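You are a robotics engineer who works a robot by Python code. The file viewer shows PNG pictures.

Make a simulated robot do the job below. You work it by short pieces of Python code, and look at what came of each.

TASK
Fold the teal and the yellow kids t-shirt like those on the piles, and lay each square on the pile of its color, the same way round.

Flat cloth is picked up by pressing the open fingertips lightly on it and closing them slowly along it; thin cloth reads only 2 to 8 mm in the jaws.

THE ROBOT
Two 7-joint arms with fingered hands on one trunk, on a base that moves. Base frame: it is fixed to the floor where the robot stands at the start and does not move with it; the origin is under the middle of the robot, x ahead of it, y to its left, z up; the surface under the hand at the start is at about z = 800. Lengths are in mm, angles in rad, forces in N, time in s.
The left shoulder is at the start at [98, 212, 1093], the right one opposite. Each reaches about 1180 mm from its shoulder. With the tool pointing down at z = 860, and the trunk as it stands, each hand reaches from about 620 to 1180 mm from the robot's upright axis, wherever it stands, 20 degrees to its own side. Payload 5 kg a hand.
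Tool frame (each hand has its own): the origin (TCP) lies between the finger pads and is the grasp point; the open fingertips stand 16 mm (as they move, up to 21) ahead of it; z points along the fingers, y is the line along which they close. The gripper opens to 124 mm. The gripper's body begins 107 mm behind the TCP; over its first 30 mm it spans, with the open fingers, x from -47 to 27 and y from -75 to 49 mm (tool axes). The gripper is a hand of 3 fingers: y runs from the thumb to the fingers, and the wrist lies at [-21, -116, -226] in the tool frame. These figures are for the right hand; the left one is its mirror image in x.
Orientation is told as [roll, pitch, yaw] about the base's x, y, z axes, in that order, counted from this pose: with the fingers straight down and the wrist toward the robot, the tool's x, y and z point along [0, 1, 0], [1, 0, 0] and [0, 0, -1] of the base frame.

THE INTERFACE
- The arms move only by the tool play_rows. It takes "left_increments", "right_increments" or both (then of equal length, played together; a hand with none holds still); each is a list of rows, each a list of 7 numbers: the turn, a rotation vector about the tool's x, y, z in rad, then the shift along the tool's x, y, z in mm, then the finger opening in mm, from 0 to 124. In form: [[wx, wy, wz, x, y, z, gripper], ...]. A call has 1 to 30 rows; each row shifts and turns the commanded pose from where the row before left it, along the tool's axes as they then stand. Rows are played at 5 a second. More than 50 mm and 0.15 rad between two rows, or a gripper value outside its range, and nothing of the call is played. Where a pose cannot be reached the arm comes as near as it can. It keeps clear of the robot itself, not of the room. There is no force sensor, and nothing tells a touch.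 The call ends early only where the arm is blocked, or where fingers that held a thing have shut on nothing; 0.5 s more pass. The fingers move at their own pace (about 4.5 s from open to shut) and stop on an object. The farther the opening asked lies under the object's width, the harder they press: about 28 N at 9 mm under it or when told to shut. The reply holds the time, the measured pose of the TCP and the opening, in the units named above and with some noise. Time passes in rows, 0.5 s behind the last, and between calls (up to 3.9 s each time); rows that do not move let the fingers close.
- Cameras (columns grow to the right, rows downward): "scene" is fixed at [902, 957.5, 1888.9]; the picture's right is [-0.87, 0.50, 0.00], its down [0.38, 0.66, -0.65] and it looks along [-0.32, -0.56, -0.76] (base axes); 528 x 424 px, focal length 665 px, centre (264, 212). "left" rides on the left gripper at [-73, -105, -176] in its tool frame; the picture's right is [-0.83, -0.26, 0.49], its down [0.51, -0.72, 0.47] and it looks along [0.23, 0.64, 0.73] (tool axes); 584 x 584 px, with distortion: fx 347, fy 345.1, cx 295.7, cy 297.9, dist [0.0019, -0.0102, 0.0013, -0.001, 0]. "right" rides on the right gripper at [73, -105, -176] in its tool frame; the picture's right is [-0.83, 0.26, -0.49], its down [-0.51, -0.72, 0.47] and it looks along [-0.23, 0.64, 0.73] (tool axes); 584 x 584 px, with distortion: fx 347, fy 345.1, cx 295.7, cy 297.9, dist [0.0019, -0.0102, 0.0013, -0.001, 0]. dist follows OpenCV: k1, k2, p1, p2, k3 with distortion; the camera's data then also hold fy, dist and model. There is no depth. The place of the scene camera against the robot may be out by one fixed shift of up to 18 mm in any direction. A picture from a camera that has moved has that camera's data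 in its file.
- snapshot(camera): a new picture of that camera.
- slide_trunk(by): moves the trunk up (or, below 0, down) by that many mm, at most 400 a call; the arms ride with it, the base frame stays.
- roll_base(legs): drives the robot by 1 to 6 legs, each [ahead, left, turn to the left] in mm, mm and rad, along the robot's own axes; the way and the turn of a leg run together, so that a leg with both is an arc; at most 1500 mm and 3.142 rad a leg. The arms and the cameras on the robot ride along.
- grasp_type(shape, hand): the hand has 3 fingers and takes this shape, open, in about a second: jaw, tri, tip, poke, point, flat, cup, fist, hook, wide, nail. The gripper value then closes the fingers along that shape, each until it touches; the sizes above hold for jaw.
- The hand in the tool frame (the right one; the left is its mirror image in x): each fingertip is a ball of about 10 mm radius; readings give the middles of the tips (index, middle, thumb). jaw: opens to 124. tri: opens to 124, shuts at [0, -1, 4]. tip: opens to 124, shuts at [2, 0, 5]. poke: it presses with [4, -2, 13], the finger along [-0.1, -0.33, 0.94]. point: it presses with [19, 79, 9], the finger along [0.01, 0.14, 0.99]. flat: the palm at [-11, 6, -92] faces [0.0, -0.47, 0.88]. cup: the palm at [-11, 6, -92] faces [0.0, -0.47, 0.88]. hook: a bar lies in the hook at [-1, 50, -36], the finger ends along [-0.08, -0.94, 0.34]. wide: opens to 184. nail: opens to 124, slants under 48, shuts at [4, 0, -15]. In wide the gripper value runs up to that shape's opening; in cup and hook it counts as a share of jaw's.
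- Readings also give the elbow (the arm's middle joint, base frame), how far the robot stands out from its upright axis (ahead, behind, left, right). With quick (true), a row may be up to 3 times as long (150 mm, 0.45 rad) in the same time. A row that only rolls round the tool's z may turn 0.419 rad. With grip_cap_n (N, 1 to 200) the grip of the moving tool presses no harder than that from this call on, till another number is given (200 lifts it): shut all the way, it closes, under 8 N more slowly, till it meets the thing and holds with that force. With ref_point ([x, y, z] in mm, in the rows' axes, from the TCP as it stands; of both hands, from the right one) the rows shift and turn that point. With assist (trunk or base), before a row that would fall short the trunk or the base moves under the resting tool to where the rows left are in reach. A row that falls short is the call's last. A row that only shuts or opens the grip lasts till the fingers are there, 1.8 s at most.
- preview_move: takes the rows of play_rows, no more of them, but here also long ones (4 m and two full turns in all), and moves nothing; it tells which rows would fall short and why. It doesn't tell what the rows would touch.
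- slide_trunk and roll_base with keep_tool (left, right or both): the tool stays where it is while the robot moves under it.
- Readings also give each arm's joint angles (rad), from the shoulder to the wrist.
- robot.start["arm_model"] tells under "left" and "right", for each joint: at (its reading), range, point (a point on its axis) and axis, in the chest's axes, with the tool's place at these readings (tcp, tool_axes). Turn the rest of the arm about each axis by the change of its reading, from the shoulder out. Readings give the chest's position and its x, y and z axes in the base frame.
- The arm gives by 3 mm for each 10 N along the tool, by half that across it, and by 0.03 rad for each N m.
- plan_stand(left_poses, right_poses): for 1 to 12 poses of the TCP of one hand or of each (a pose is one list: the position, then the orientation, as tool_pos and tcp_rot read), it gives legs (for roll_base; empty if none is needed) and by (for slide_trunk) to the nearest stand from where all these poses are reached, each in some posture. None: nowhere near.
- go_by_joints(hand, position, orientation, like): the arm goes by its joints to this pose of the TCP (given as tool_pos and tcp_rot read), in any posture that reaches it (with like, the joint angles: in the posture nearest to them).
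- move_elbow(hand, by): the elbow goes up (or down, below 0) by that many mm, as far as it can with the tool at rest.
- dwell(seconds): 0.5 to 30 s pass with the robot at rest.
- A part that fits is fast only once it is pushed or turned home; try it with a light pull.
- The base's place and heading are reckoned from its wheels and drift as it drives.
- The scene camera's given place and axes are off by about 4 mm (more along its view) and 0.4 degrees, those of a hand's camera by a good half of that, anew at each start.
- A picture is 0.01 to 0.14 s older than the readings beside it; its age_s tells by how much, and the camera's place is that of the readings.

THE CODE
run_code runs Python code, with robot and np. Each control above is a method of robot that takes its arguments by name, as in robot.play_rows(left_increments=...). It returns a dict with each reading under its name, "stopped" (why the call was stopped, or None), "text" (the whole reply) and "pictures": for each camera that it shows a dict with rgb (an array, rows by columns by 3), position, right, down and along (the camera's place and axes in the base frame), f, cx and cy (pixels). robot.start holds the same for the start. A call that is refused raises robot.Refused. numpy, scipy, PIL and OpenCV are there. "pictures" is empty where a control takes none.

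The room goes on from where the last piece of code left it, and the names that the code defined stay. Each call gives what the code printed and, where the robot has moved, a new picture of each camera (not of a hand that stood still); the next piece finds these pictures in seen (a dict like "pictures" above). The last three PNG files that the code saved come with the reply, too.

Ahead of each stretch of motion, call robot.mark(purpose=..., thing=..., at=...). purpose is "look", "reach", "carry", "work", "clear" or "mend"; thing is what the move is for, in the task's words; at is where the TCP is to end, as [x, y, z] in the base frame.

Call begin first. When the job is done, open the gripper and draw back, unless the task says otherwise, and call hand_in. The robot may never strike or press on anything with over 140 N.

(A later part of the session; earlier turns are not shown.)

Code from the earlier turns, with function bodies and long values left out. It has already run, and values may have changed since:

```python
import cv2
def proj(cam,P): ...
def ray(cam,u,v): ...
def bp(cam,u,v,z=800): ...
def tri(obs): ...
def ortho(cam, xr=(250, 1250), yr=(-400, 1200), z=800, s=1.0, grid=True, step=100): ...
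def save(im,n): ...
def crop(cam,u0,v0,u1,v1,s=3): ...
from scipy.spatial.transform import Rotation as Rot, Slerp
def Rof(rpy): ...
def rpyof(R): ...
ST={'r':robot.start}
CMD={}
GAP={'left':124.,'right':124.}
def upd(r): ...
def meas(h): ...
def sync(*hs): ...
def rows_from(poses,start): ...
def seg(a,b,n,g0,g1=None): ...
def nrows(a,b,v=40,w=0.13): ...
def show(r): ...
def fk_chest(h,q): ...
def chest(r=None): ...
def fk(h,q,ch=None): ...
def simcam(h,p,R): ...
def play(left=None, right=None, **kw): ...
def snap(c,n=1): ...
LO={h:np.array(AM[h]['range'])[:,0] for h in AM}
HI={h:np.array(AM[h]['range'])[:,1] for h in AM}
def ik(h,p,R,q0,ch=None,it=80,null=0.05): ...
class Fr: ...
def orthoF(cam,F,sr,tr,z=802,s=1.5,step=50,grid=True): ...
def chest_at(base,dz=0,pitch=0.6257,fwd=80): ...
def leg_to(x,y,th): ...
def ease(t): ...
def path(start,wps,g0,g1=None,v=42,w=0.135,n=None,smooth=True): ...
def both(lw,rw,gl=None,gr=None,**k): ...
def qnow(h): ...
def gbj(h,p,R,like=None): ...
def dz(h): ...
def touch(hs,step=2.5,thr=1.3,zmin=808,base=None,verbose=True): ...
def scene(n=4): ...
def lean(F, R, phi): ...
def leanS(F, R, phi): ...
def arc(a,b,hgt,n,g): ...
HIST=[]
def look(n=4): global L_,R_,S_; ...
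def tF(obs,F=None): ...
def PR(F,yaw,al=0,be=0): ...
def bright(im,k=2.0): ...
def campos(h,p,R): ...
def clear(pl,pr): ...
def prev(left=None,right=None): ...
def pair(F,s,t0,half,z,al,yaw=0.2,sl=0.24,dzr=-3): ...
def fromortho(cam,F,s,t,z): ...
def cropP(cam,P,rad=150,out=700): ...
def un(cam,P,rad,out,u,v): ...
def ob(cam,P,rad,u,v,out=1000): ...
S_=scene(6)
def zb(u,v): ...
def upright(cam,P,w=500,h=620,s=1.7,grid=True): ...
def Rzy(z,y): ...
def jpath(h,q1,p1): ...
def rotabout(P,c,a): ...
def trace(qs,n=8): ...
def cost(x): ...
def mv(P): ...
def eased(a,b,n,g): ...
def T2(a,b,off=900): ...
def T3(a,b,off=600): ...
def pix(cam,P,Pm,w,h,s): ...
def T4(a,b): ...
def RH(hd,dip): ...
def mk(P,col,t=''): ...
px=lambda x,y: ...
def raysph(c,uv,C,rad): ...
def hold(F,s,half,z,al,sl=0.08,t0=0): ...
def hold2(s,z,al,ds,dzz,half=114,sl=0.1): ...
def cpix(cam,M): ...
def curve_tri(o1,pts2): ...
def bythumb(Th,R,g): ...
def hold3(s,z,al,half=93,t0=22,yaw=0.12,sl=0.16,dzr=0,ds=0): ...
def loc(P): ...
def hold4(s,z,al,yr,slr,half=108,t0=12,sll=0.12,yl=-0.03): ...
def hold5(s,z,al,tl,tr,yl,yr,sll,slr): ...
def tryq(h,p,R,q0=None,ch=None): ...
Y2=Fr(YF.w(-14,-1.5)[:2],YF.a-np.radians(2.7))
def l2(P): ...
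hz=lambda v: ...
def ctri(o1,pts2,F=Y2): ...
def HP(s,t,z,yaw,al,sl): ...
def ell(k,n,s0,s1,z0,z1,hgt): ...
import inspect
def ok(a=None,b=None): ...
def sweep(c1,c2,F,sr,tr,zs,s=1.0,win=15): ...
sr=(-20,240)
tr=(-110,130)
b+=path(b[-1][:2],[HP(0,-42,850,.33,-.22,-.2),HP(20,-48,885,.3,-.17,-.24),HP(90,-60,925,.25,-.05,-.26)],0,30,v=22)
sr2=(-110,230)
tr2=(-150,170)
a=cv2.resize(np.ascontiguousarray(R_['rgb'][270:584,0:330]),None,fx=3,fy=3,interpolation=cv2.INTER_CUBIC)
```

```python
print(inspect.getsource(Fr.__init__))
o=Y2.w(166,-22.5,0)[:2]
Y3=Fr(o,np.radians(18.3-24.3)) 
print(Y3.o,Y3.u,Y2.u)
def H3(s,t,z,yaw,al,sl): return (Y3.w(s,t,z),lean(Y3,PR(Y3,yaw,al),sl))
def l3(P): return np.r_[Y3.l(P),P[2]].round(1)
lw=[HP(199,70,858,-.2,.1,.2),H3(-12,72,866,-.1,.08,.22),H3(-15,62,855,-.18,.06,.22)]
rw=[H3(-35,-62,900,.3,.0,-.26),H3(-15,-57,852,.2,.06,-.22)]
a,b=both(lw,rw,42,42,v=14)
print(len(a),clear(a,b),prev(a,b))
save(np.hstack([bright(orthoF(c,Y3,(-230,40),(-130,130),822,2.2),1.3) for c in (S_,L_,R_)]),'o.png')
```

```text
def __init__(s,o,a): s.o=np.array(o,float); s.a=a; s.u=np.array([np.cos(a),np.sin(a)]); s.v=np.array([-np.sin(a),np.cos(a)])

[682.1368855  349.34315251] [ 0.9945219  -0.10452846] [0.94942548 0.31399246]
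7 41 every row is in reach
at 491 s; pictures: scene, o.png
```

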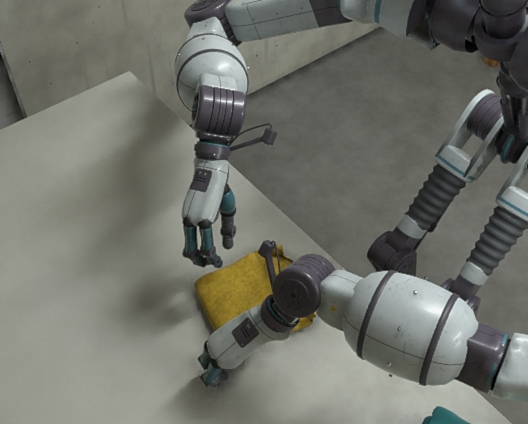

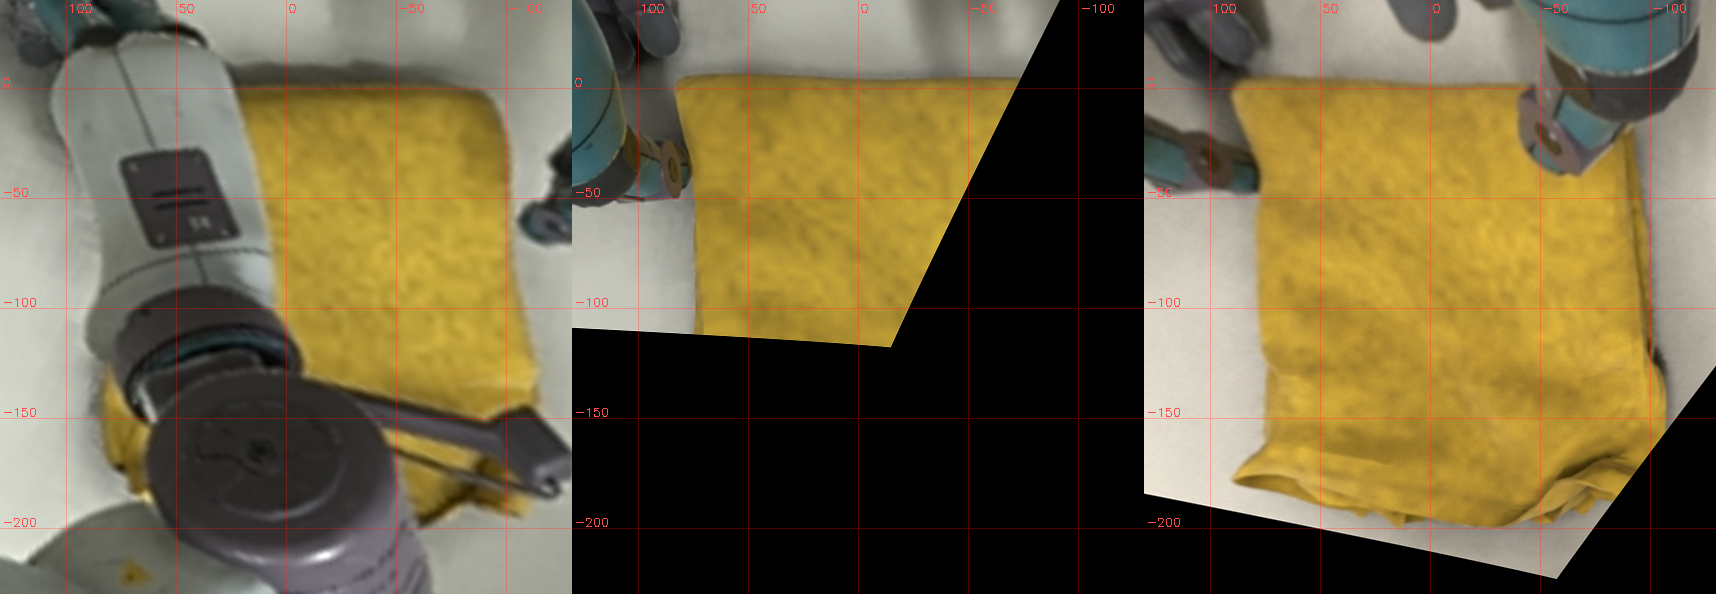

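```python
lw=[HP(199,70,858,-.2,.1,.2),H3(-12,66,866,-.1,.08,.23),H3(-14,52,855,-.22,.06,.24)]
rw=[H3(-35,-66,900,.3,.0,-.27),H3(-14,-66,852,.22,.06,-.24)]
a,b=both(lw,rw,42,42,v=14)
print(len(a),clear(a,b))
if ok(a,b) and clear(a,b)>38:
    robot.mark(purpose='reach',thing='yellow kids t-shirt',at=[float(x) for x in Y3.w(-14,52,826)])
    r=play(a,b); show(r)
look(4)
save(np.hstack([bright(orthoF(c,Y3,(-230,60),(-130,130),822,2.2),1.3) for c in (S_,L_,R_)]),'o.png')
```

```text
7 54
t 492.8 stopped None base [-30.5, 293.7, 0.226] chest [29.9, 306.7, 1226.4]
left [674.4, 401.3, 854.8] [-0.229, 0.007, -0.33] gap 41.4 q [1.813, 0.644, -1.557, 1.861, 1.031, -0.878, 0.862] el [322.1, 857.2, 1113.0]
right [660.9, 284.9, 851.6] [0.235, 0.009, 0.122] gap 41.8 q [1.091, 0.867, -0.745, 2.168, 0.611, -1.363, 1.138] el [372.1, -189.9, 958.0]
at 493 s; pictures: scene, right, left, o.png
```

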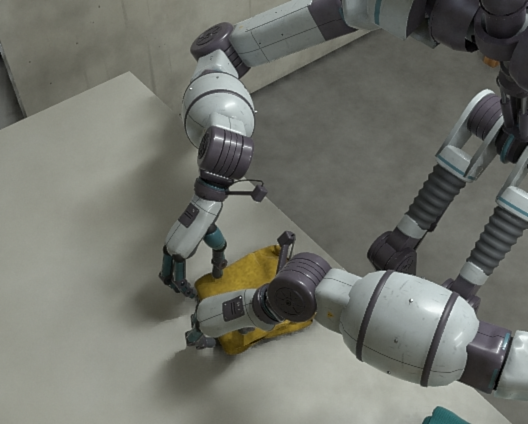

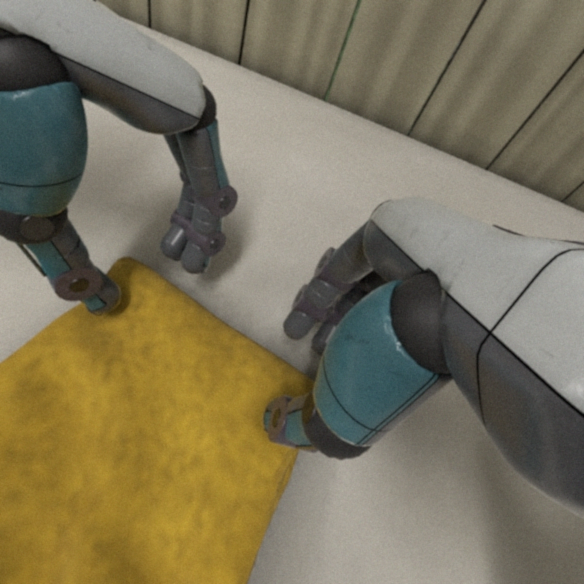

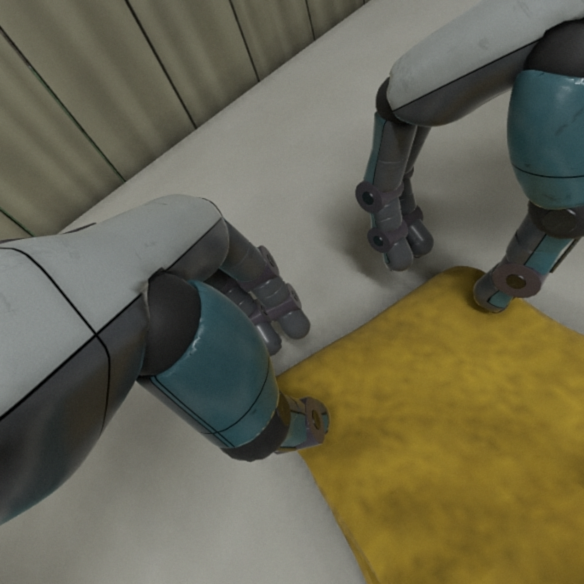

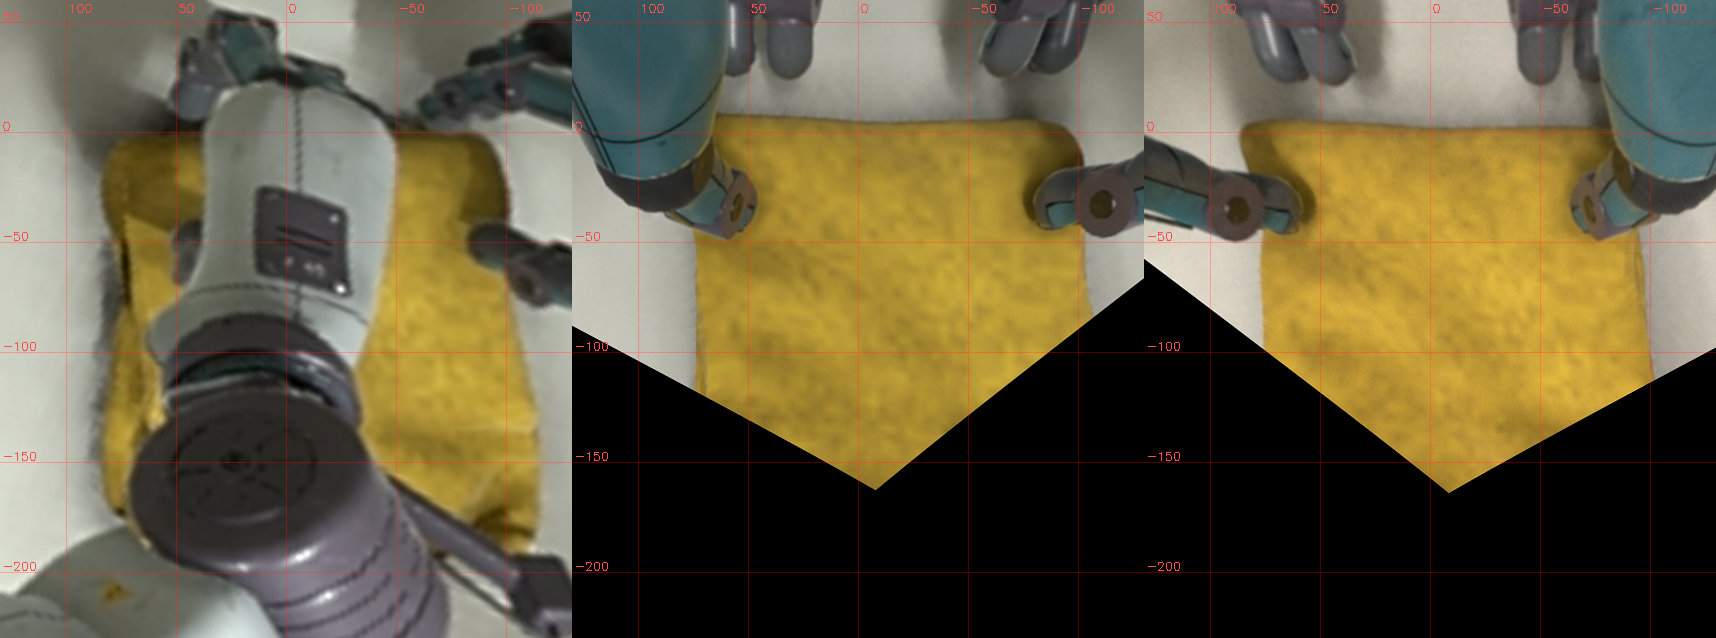

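```python
lw=[H3(-14,48,828,-.22,.05,.24)]; rw=[H3(-15,-62,825,.22,.05,-.24)]
a,b=both(lw,rw,42,42,n=5)
print(len(a),clear(a,b))
if ok(a,b) and clear(a,b)>38:
    r=play(a,b); print(dz('left'),dz('right'))
    need=[h for h in ('left','right') if dz(h)<1.2]
    if need: r=touch(need,step=2,thr=1.2,zmin=817)
    show(r)
look(4)
```

```text
5 46
2.6000000000000227 2.0
t 494.2 stopped None base [-30.6, 293.7, 0.226] chest [29.3, 307.0, 1226.3]
left [673.3, 398.0, 830.6] [-0.232, 0.002, -0.328] gap 42.2 q [1.785, 0.635, -1.574, 1.845, 0.988, -0.846, 0.878] el [321.2, 852.8, 1099.9]
right [660.8, 287.9, 827.0] [0.229, 0.002, 0.122] gap 42.2 q [1.07, 0.86, -0.775, 2.149, 0.564, -1.326, 1.145] el [367.0, -187.9, 951.3]
at 494 s; pictures: scene, right, left
```

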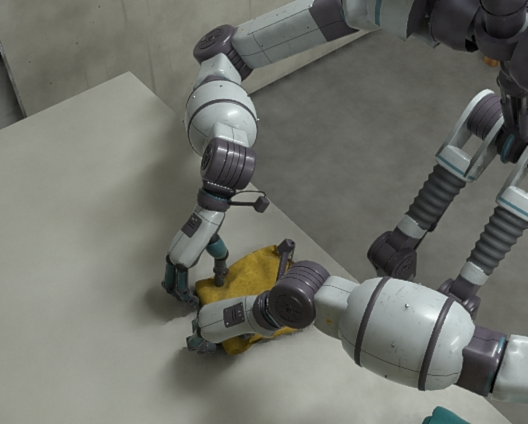

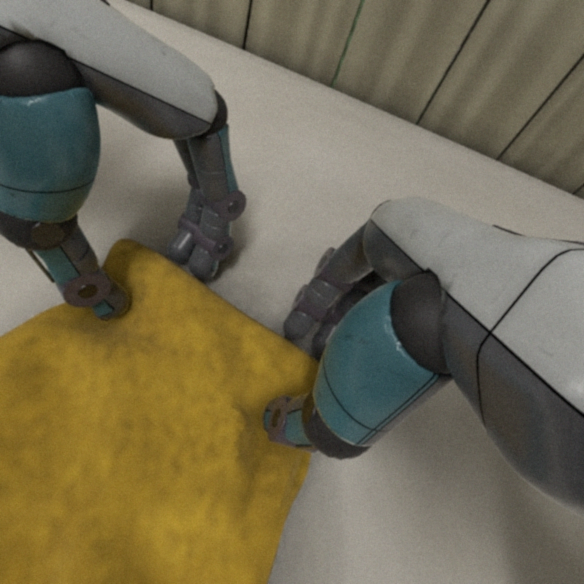

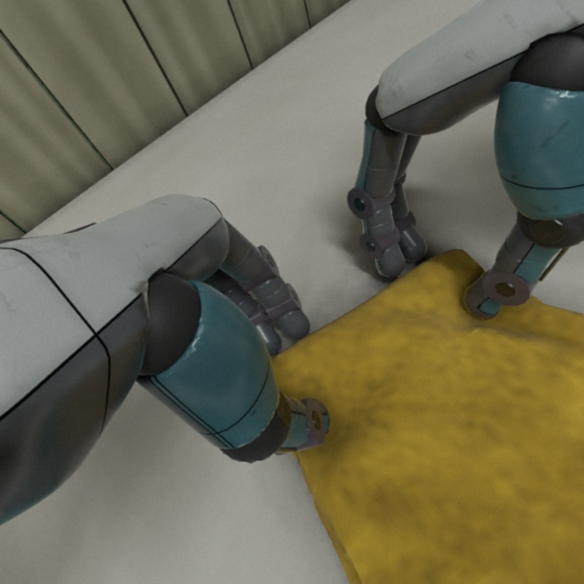

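```python
def closing(h,shift,n=10,dzz=0.5):
    p,R=CMD[h]; y=R[:,1].copy(); y[2]=0; y/=np.linalg.norm(y)
    return seg((p,R),(p-shift*y+[0,0,dzz],R),n,GAP[h],0)
a=closing('left',19); b=closing('right',19)
a+= [a[-1]]*3; b+=[b[-1]]*3
robot.mark(purpose='reach',thing='yellow kids t-shirt',at=[float(x) for x in a[-1][0]])
if ok(a,b):
    r=play(a,b); show(r); print(dz('left'),dz('right'))
look(4)
a,Ml=cropP(L_,Y3.w(-40,-10,820),110,900); save(bright(a,1.4),'l.png'); a,Mr=cropP(R_,Y3.w(-40,0,820),110,900); save(bright(a,1.4),'r.png')
```

```text
t 497.5 stopped None base [-30.6, 293.7, 0.226] chest [29.5, 306.9, 1226.1]
left [655.5, 403.3, 831.2] [-0.234, 0.0, -0.328] gap 0.0 q [1.773, 0.668, -1.569, 1.897, 0.965, -0.855, 0.899] el [309.1, 864.1, 1098.0]
right [641.7, 285.6, 826.7] [0.23, -0.002, 0.122] gap 11.8 q [1.042, 0.878, -0.77, 2.196, 0.545, -1.335, 1.171] el [358.0, -196.0, 949.9]
2.7000000000000455 1.2000000000000455
at 498 s; pictures: scene, right, left, l.png, r.png
```

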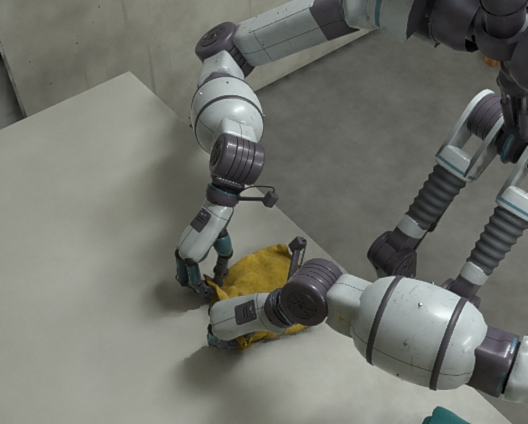

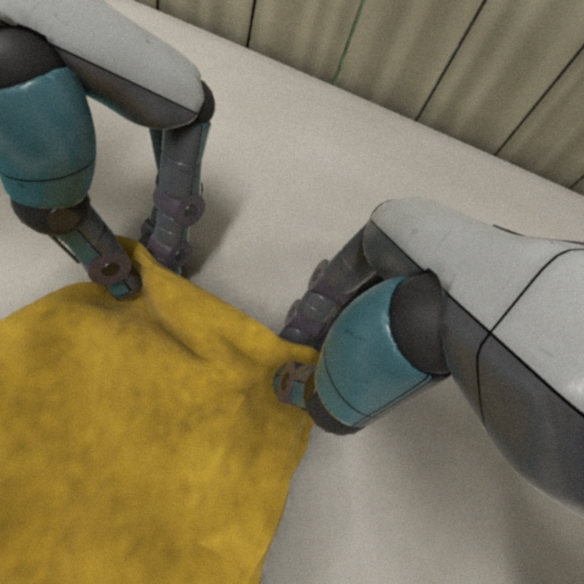

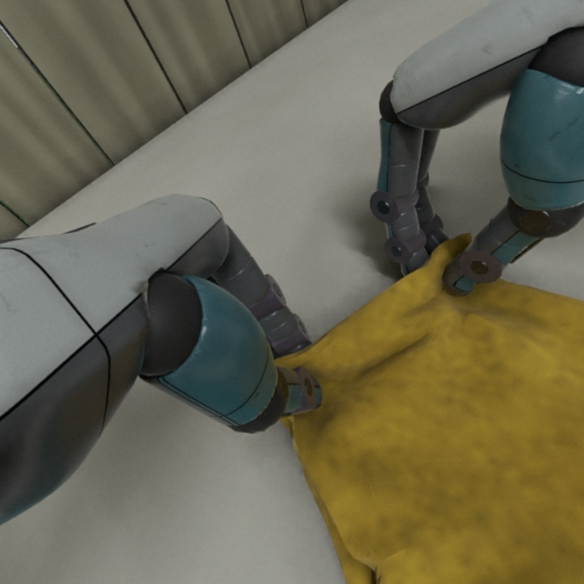

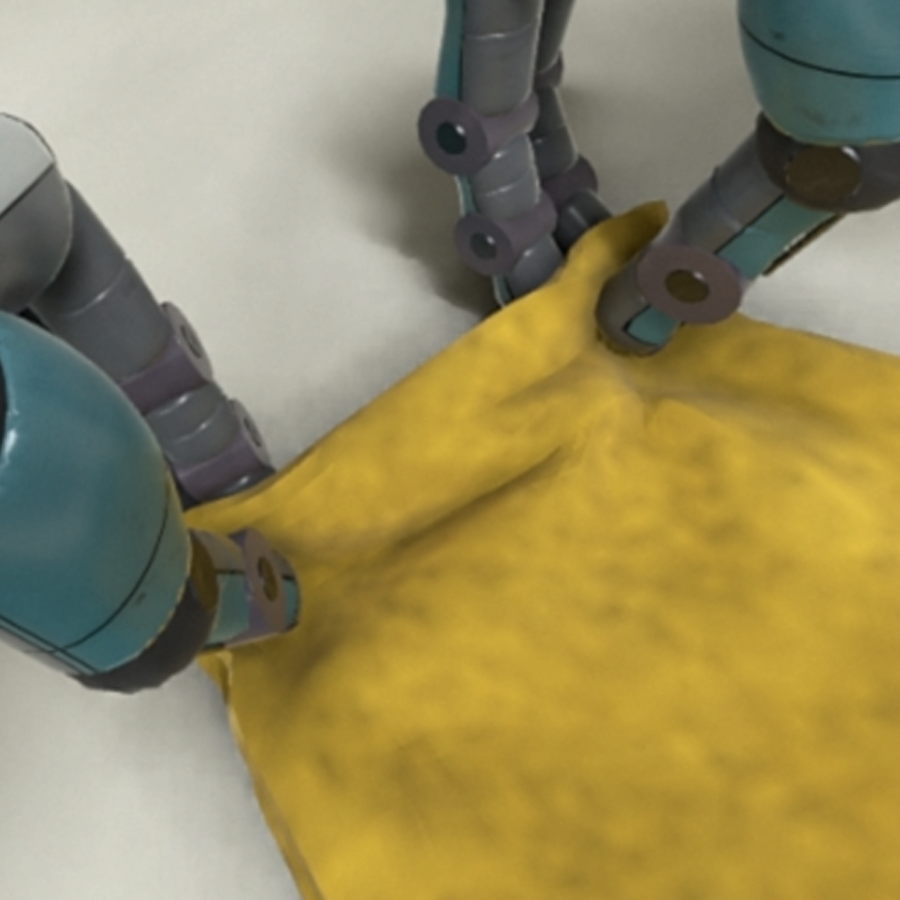

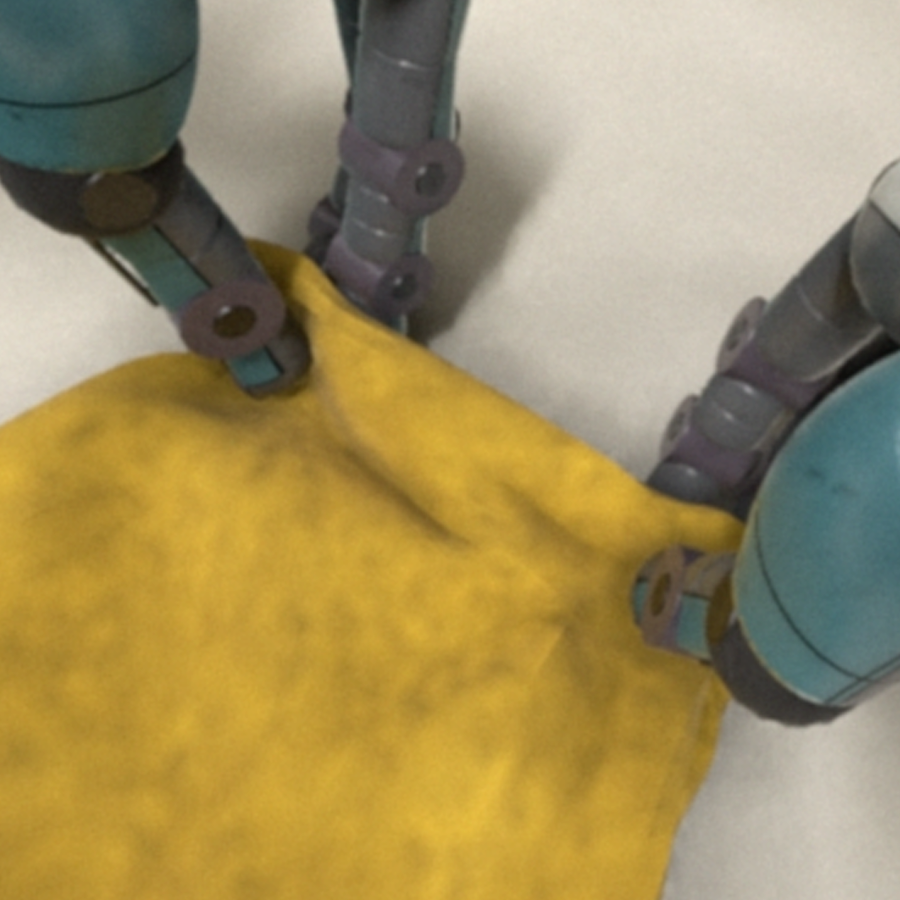

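```python
r=ST['r']; print(r['left_fingertips'],r['right_fingertips']); print(r['text'])
a,Ml=cropP(R_,CMD['left'][0],45,800); save(bright(a,1.5),'l.png'); a,Mr=cropP(S_,CMD['left'][0],70,800); save(bright(a,1.5),'s.png')
```

```text
[[-7.0, 9.3, 5.9], [16.4, 6.9, 4.8], [-0.3, -15.2, 3.8]] [[8.1, 16.0, 5.5], [-15.2, 13.7, 4.0], [1.6, -10.5, 1.0]]
clock: 497.5
left_tool_pos: [655.5, 403.3, 831.2]
left_tcp_rot: [-0.234, 0.0, -0.328]
left_finger_gap: 0.0
left_shape: jaw
left_fingertips: [[-7.0, 9.3, 5.9], [16.4, 6.9, 4.8], [-0.3, -15.2, 3.8]]
left_joint angles: [1.773, 0.668, -1.569, 1.897, 0.965, -0.855, 0.899]
left_elbow: [309.1, 864.1, 1098.0]
right_tool_pos: [641.7, 285.6, 826.7]
right_tcp_rot: [0.23, -0.002, 0.122]
right_finger_gap: 11.8
right_shape: jaw
right_fingertips: [[8.1, 16.0, 5.5], [-15.2, 13.7, 4.0], [1.6, -10.5, 1.0]]
right_joint angles: [1.042, 0.878, -0.77, 2.196, 0.545, -1.335, 1.171]
right_elbow: [358.0, -196.0, 949.9]
left joints allow a turn about the tool's z of: [3.491, -2.269]
right joints allow a turn about the tool's z of: [1.745, -4.189]
trunk travel left (down, up): [-412.0, 152.0]
robot x, y, heading: [-30.6, 293.7, 0.226]
stands out: [760.0, 270.0, 560.0, 660.0]
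chest position: [29.5, 306.9, 1226.1]
chest axes: [[0.853, 0.1976, -0.4831], [-0.2257, 0.9742, 0.0], [0.4706, 0.109, 0.8756]]
at 498 s; pictures: l.png, s.png
```

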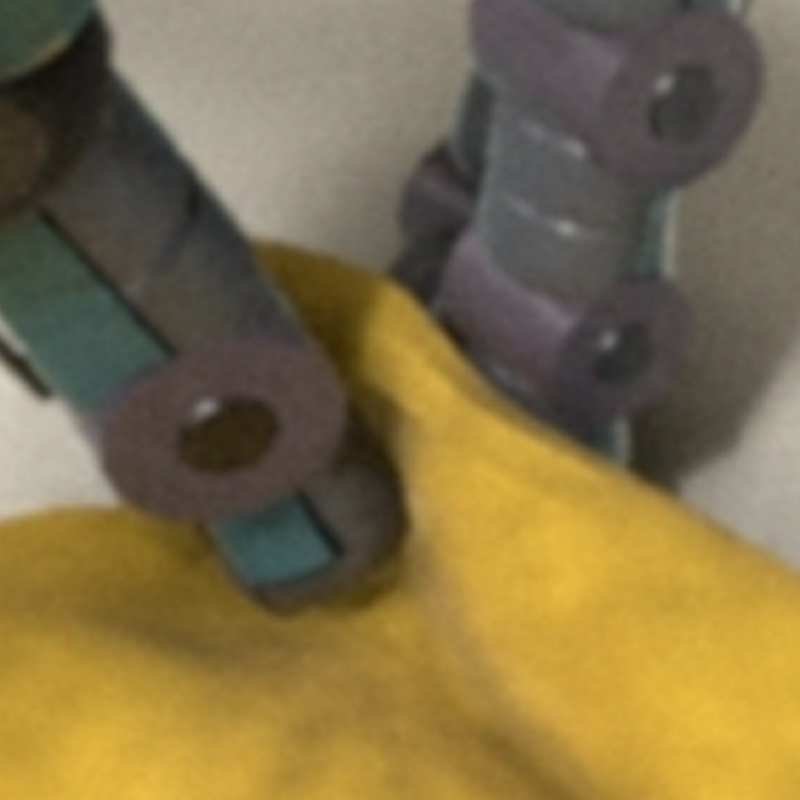

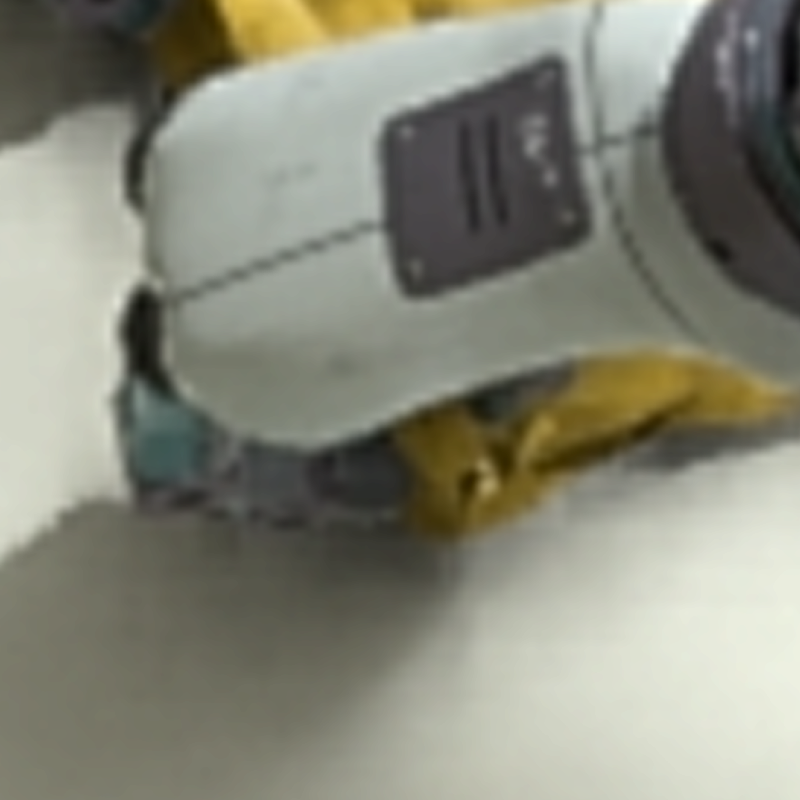

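```python
PL0,PR0=CMD['left'],CMD['right']
def rig(d): return [(PL0[0]+d,PL0[1])],[(PR0[0]+d,PR0[1])]
u3=np.r_[Y3.u,0]; ez=np.array([0,0,1.])
l1,r1=rig(80*ez-8*u3); l2_,r2_=rig(235*ez-30*u3)
a,b=both(l1,r1,n=5)
a2=path(l1[0],l2_,0,v=25); b2=path(r1[0],r2_,0,v=25)
print(prev(a+a2,b+b2))
robot.mark(purpose='carry',thing='yellow kids t-shirt',at=[float(x) for x in l2_[0][0]])
if ok(a,b):
    r=play(a,b); show(r); print(r['left_fingertips'],r['right_fingertips'])
look(4)
a,Ms=cropP(S_,Y3.w(-80,0,850),170,900); save(bright(a,1.3),'s.png')
```

```text
every row is in reach
t 499.7 stopped None base [-30.6, 293.7, 0.226] chest [29.8, 306.8, 1226.9]
left [648.0, 404.3, 908.7] [-0.231, -0.002, -0.33] gap 0.0 q [1.862, 0.693, -1.52, 1.967, 1.065, -0.944, 0.899] el [309.0, 874.0, 1136.0]
right [634.2, 286.7, 906.1] [0.23, 0.0, 0.12] gap 11.5 q [1.147, 0.88, -0.723, 2.271, 0.66, -1.478, 1.182] el [384.0, -191.0, 975.0]
[[-6.6, 7.3, 6.2], [15.1, 7.2, 4.4], [-0.3, -15.2, 3.8]] [[8.9, 14.7, 5.9], [-15.2, 13.7, 4.0], [1.6, -10.5, 1.0]]
at 500 s; pictures: scene, right, left, s.png
```

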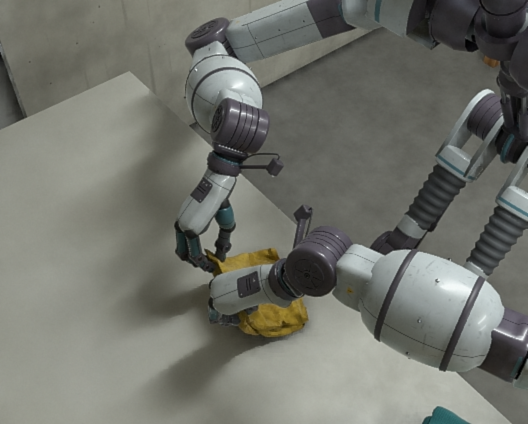

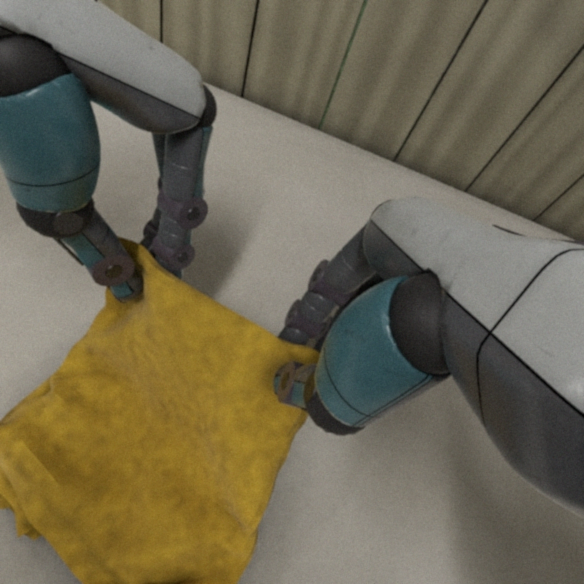

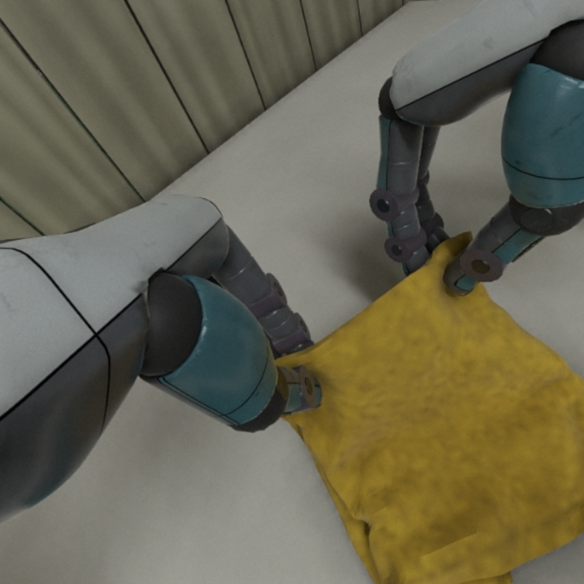

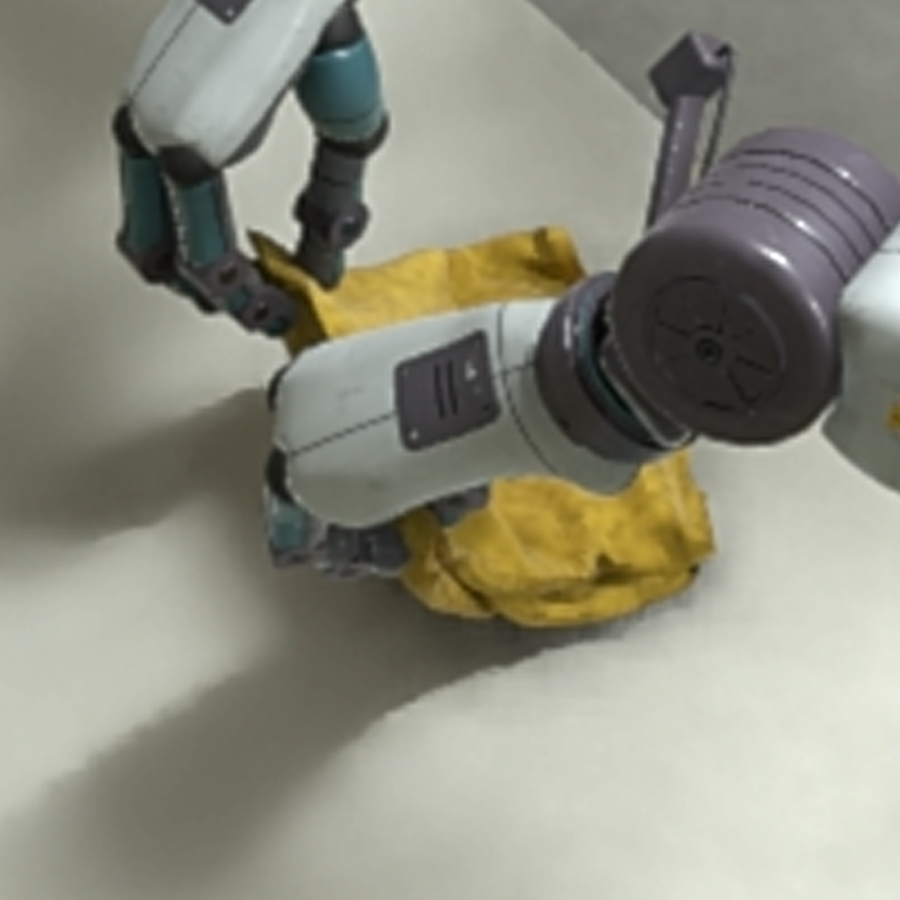

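```python
GF=Fr((780,886),np.radians(42))
half=np.linalg.norm(PL0[0][:2]-PR0[0][:2])/2; print(half,l3(PL0[0]),l3(PR0[0]))
def lay(F,s,z,al,t0=0,dzr=-3): return pair(F,s,t0,half,z,al,yaw=.22,sl=.24,dzr=dzr)
LAY=[(225,1030,-.38),(190,1022,-.38),(140,1008,-.4),(90,975,-.44),(50,932,-.5),(24,890,-.53),(10,866,-.55)]
def ch_for(base,z=None):
    c,Cx=chest(); b=ST['r']['robot x, y, heading']
    Rz=Rot.from_euler('z',base[2]-b[2]).as_matrix()
    return np.r_[base[:2],0]+Rz@(c-np.r_[b[:2],0]),Rz@Cx
def evalbase(base,ch=None,verbose=False):
    ch=ch or ch_for(base); out=[]
    for i,h in enumerate(('left','right')):
        q=qnow(h); worst=0; mar=9; ez_=1e9; q4=[]
        for s,z,al in LAY:
            P=lay(GF,s,z,al)[i]; q,e,pts=ik(h,P[0],P[1],q,ch,null=0.02)
            worst=max(worst,e); mar=min(mar,np.minimum(q-LO[h],HI[h]-q).min()); ez_=min(ez_,pts[3][2]); q4.append(q[3])
            if verbose: print(h,s,round(e,1),q.round(2),pts[3].round())
        out+=[round(worst,1),round(mar,2),round(ez_),round(min(q4),2),round(max(q4),2)]
    return out
print(LO['left'],HI['left'])
for y in (450,550,650,750):
    x=326-(y-712)*0.1646-415/0.987
    for th in (0.226,0.45,0.65):
        print((round(x),y,th),evalbase(np.array([x,y,th])))
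ps=[lay(GF,*LAY[k]) for k in (0,3,6)]
f=lambda P:[*map(float,P[0]),*map(float,rpyof(P[1]))]
print(robot.plan_stand(left_poses=[f(p[0]) for p in ps],right_poses=[f(p[1]) for p in ps])['text'])
```

```text
59.25034208363209 [-32.5  52.2 828.5] [-33.5 -66.2 825.5]
[-1.15192 -0.40143 -2.56563  0.03491 -2.86234 -2.00713 -3.00197] [2.96706 2.56563 2.56563 2.51327 2.86234 2.00713 3.00197]
(-51, 450, 0.226) [np.float64(0.0), np.float64(0.72), 970, np.float64(1.15), np.float64(1.79), np.float64(156.5), np.float64(0.0), 923, np.float64(0.03), np.float64(1.19)]
(-51, 450, 0.45) [np.float64(0.0), np.float64(0.81), 932, np.float64(0.92), np.float64(1.66), np.float64(57.4), np.float64(0.0), 885, np.float64(0.03), np.float64(1.38)]
(-51, 450, 0.65) [np.float64(0.0), np.float64(0.45), 929, np.float64(0.59), np.float64(1.52), np.float64(0.1), np.float64(0.47), 927, np.float64(0.51), np.float64(1.52)]
(-68, 550, 0.226) [np.float64(0.0), np.float64(0.7), 941, np.float64(1.25), np.float64(1.82), np.float64(80.6), np.float64(0.0), 880, np.float64(0.03), np.float64(1.31)]
(-68, 550, 0.45) [np.float64(0.0), np.float64(0.74), 917, np.float64(1.03), np.float64(1.68), np.float64(0.1), np.float64(0.35), 926, np.float64(0.39), np.float64(1.48)]
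(-68, 550, 0.65) [np.float64(0.0), np.float64(0.42), 919, np.float64(0.77), np.float64(1.54), np.float64(0.0), np.float64(0.76), 946, np.float64(0.79), np.float64(1.6)]
(-84, 650, 0.226) [np.float64(0.0), np.float64(0.71), 918, np.float64(1.29), np.float64(1.79), np.float64(31.8), np.float64(0.0), 876, np.float64(0.03), np.float64(1.36)]
(-84, 650, 0.45) [np.float64(0.0), np.float64(0.64), 908, np.float64(1.08), np.float64(1.65), np.float64(0.0), np.float64(0.63), 927, np.float64(0.67), np.float64(1.52)]
(-84, 650, 0.65) [np.float64(0.0), np.float64(0.33), 916, np.float64(0.83), np.float64(1.51), np.float64(0.0), np.float64(0.89), 972, np.float64(0.93), np.float64(1.63)]
(-101, 750, 0.226) [np.float64(0.0), np.float64(0.6), 905, np.float64(1.29), np.float64(1.72), np.float64(4.0), np.float64(0.2), 887, np.float64(0.23), np.float64(1.37)]
(-101, 750, 0.45) [np.float64(0.0), np.float64(0.52), 908, np.float64(1.06), np.float64(1.57), np.float64(0.0), np.float64(0.73), 921, np.float64(0.77), np.float64(1.51)]
(-101, 750, 0.65) [np.float64(0.0), np.float64(0.21), 921, np.float64(0.81), np.float64(1.44), np.float64(0.0), np.float64(0.91), 956, np.float64(0.98), np.float64(1.61)]
legs: [[225.0, 150.0, 0.0], [0.0, 0.0, 0.262]]
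by: 0.0
at 500 s; pictures: scene
```

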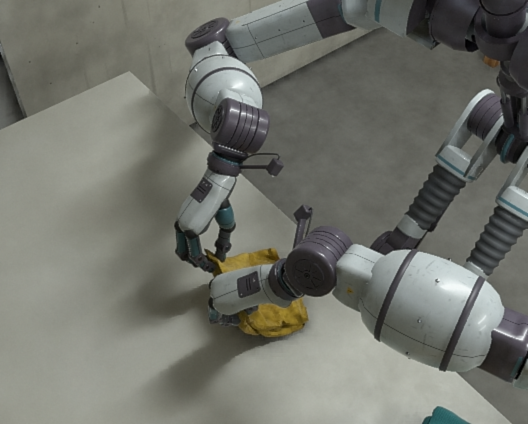

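```python
best=None
for i,(S,L,R) in enumerate(HIST[-12:]): pass
S=HIST[-9][0]
a=cv2.resize(np.ascontiguousarray(S['rgb'][60:424,300:528]),None,fx=3,fy=3,interpolation=cv2.INTER_CUBIC); save(bright(a,1.8),'s.png')
B=np.array([-30.6,293.7,.226]); BF=Fr(B[:2],B[2])
for name,(p1,p2) in dict(knee=((392,250),(458,298)),foot=((402,318),(452,358))).items():
    for z in range(0,900,100):
        A=BF.l(bp(S,*p1,z)); Bq=BF.l(bp(S,*p2,z)); print(name,z,A.round(),Bq.round())
```

```text
knee 0 [-236. -305.] [-243.  -23.]
knee 100 [-167. -266.] [-174.    1.]
knee 200 [ -98. -227.] [-104.   26.]
knee 300 [ -28. -187.] [-34.  50.]
knee 400 [  41. -148.] [35. 74.]
knee 500 [ 110. -109.] [105.  99.]
knee 600 [179. -69.] [175. 123.]
knee 700 [249. -30.] [244. 148.]
knee 800 [318.   9.] [314. 172.]
foot 0 [ -44. -101.] [-47.  99.]
foot 100 [ 15. -73.] [ 13. 117.]
foot 200 [ 74. -44.] [ 72. 135.]
foot 300 [133. -16.] [131. 153.]
foot 400 [192.  13.] [190. 171.]
foot 500 [251.  41.] [249. 189.]
foot 600 [310.  70.] [309. 207.]
foot 700 [369.  99.] [368. 225.]
foot 800 [428. 127.] [427. 243.]
at 500 s; pictures: s.png
```

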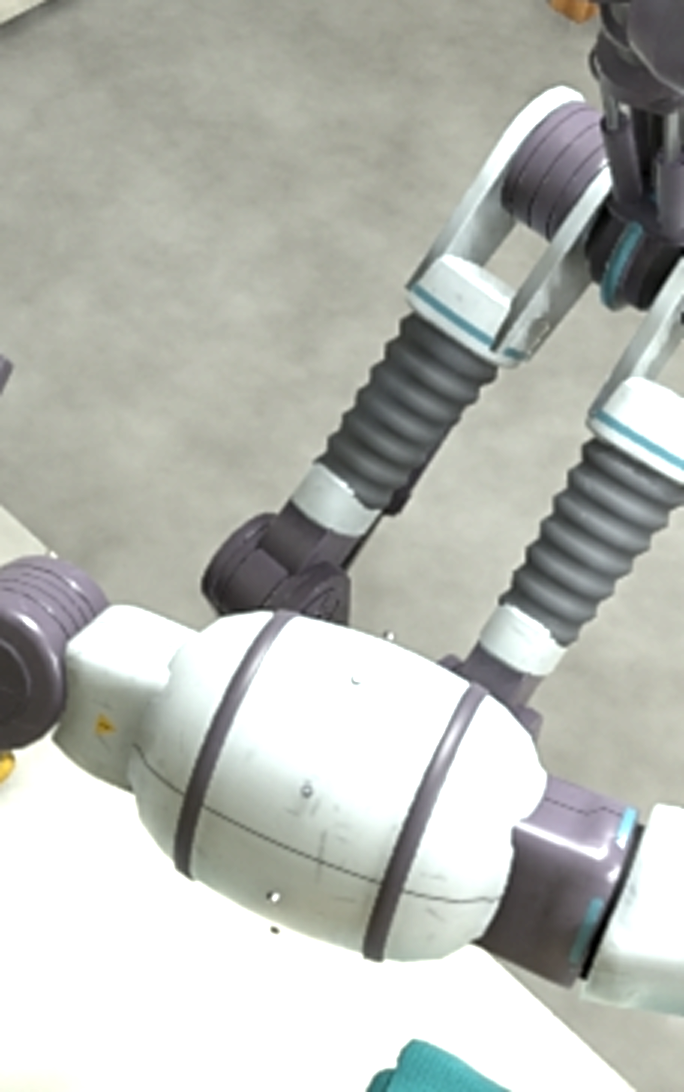

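```python
B0=np.array(ST['r']['robot x, y, heading']); B1=np.array([-55,560,0.58])
def preF(F):  # frame as seen before the base move
    d=B1[2]-B0[2]; Rm=np.array([[np.cos(-d),-np.sin(-d)],[np.sin(-d),np.cos(-d)]])
    return Fr(B0[:2]+Rm@(F.o-B1[:2]),F.a-d)
G0=preF(GF); print(G0.o,np.degrees(G0.a))
cen=(CMD['left'][0][:2]+CMD['right'][0][:2])/2
def layc(c,ang,z,al): return lay(Fr(c,ang),0,z,al)
e=G0.w(35,0,0)[:2]
W=[layc(cen-6*Y3.u,Y3.a,975,.03),layc(cen,Y3.a,1035,-.02),layc(cen+(e-cen)*.25,Y3.a+.25*(G0.a-Y3.a),1075,-.08),layc(e,G0.a,1088,-.2)]
a,b=both([w[0] for w in W],[w[1] for w in W],v=17,w=.05)
print(len(a),clear(a,b),prev(a,b)); print(e)
print(np.round([np.linalg.norm(x[0]-y[0]) for x,y in zip(a,b)],1))
```

```text
[865.63339431 310.03104179] 21.71729405236886
25 55 every row is in reach
[898.1491267  322.98199338]
[118.5 118.5 118.5 118.6 118.8 119.  119.1 118.9 119.3 120.  120.7 120.9 120.8 120.9 121.  121.  121.  120.9 120.8 120.6 120.4 120.  119.6 119.1 118.5]
at 500 s; pictures: scene
```

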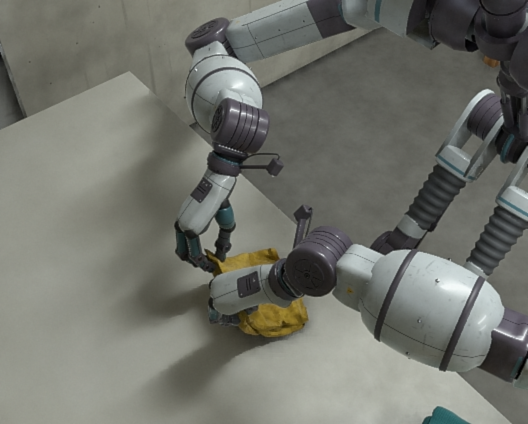

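```python
from scipy.interpolate import PchipInterpolator
def ppath(keys,n,g=0,ein=True,eout=True):
    K=np.array(keys,float); c=np.r_[0,np.cumsum(np.linalg.norm(np.diff(K[:,[0,1,3]],axis=0),axis=1)+60*np.abs(np.diff(K[:,4])))]
    f=PchipInterpolator(c/c[-1],K); t=np.arange(1,n+1)/n
    if ein and eout: t=0.35*t+0.65*ease(t)
    elif eout: t=0.4*t+0.6*np.sin(t*np.pi/2)
    P=[layc(k[:2],k[2],k[3],k[4]) for k in f(np.clip(t,0,1))]
    return [(*p[0],g) for p in P],[(*p[1],g) for p in P]
m=cen+(e-cen)*.25
KEY=[(*cen,Y3.a,CMD['left'][0][2],.05),(*(cen-6*Y3.u),Y3.a,975,.03),(*cen,Y3.a,1035,-.02),(*m,Y3.a+.25*(G0.a-Y3.a),1075,-.08),(*e,G0.a,1088,-.2)]
a,b=ppath(KEY,26)
print(np.round(rows_from(a,CMD['left'])[0],2),np.round(rows_from(b,CMD['right'])[0],2))
robot.mark(purpose='carry',thing='yellow kids t-shirt',at=[float(x) for x in lay(GF,10,866,-.55)[0][0]])
if ok(a,b):
    r=play(a,b); show(r); print(r['left_fingertips'],r['right_fingertips'])
look(4)
a,Ms=cropP(S_,np.r_[e,980],200,900); save(bright(a,1.3),'s.png')
```

```text
[-0.   -0.    0.   -1.91 -1.6  -6.4   0.  ] [-0.   -0.   -0.    1.69 -0.62 -6.45  0.  ]
t 505.7 stopped None base [-30.5, 293.7, 0.226] chest [30.1, 306.7, 1227.0]
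left [877.2, 376.2, 1088.3] [-0.243, -0.244, 0.211] gap 0.0 q [2.054, 0.358, -1.438, 1.541, 0.785, -1.155, 1.337] el [417.8, 751.9, 1213.2]
right [921.3, 267.1, 1084.4] [0.241, -0.242, 0.543] gap 11.1 q [1.56, 0.7, -0.604, 1.487, 1.15, -1.187, 0.199] el [496.9, -102.1, 1057.2]
[[-8.2, 8.9, 6.3], [15.5, 8.5, 5.4], [0.8, -14.1, 4.3]] [[9.3, 15.9, 4.9], [-15.0, 12.9, 4.1], [3.8, -8.7, 1.3]]
at 508 s; pictures: scene, right, left, s.png
```

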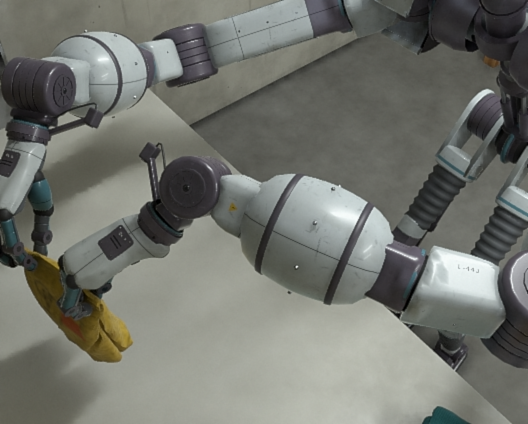

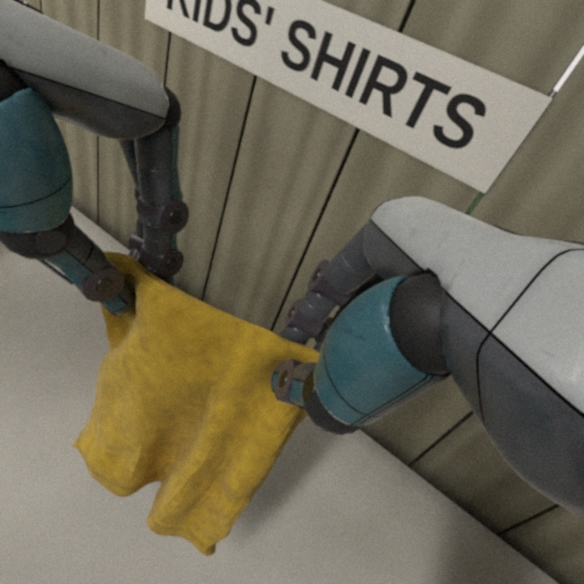

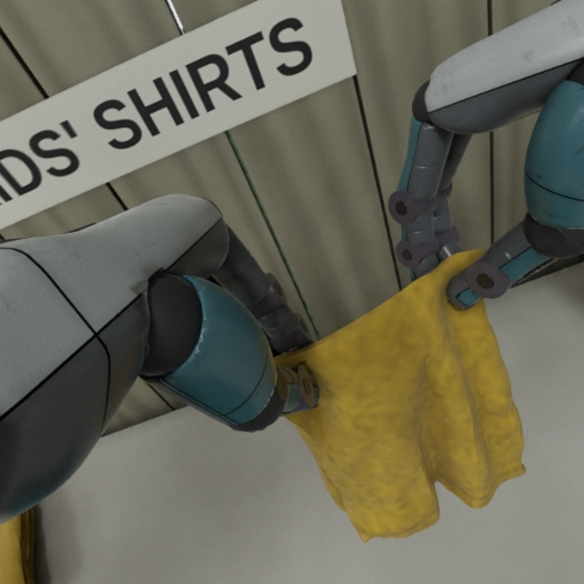

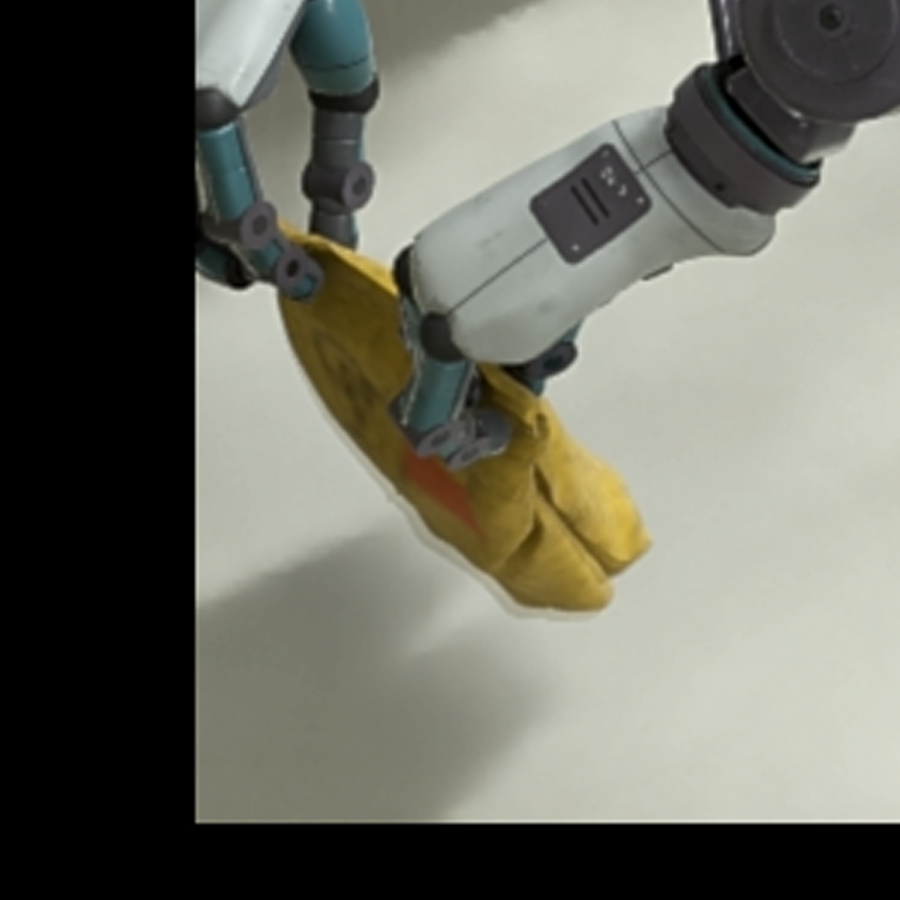

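```python
look(4)
Fh=Fr(e,G0.a)
Pm=Fh.w(0,0,985)
a,Ml=cropP(L_,Pm,125,900); save(bright(a,1.4),'l.png'); a,Mr=cropP(R_,Pm,125,900); save(bright(a,1.4),'r.png')
a,Ms=cropP(S_,Pm,150,900); save(bright(a,1.3),'s.png')
for nm,(l,r_) in dict(left=((365,543),(76,445)),right=((523,470),(211,553)),pleat=((437,483),(160,483))).items():
    print(nm,tF([(L_,*l),(R_,*r_)],Fh))
```

```text
left (array([-38.6,  72.5, 913.9]), array([2.1, 2.1]))
right (array([-52.7, -69.8, 910.8]), array([1.5, 1.5]))
pleat (array([-29. ,  -4.8, 912.3]), array([1.1, 1.1]))
at 508 s; pictures: l.png, r.png, s.png
```

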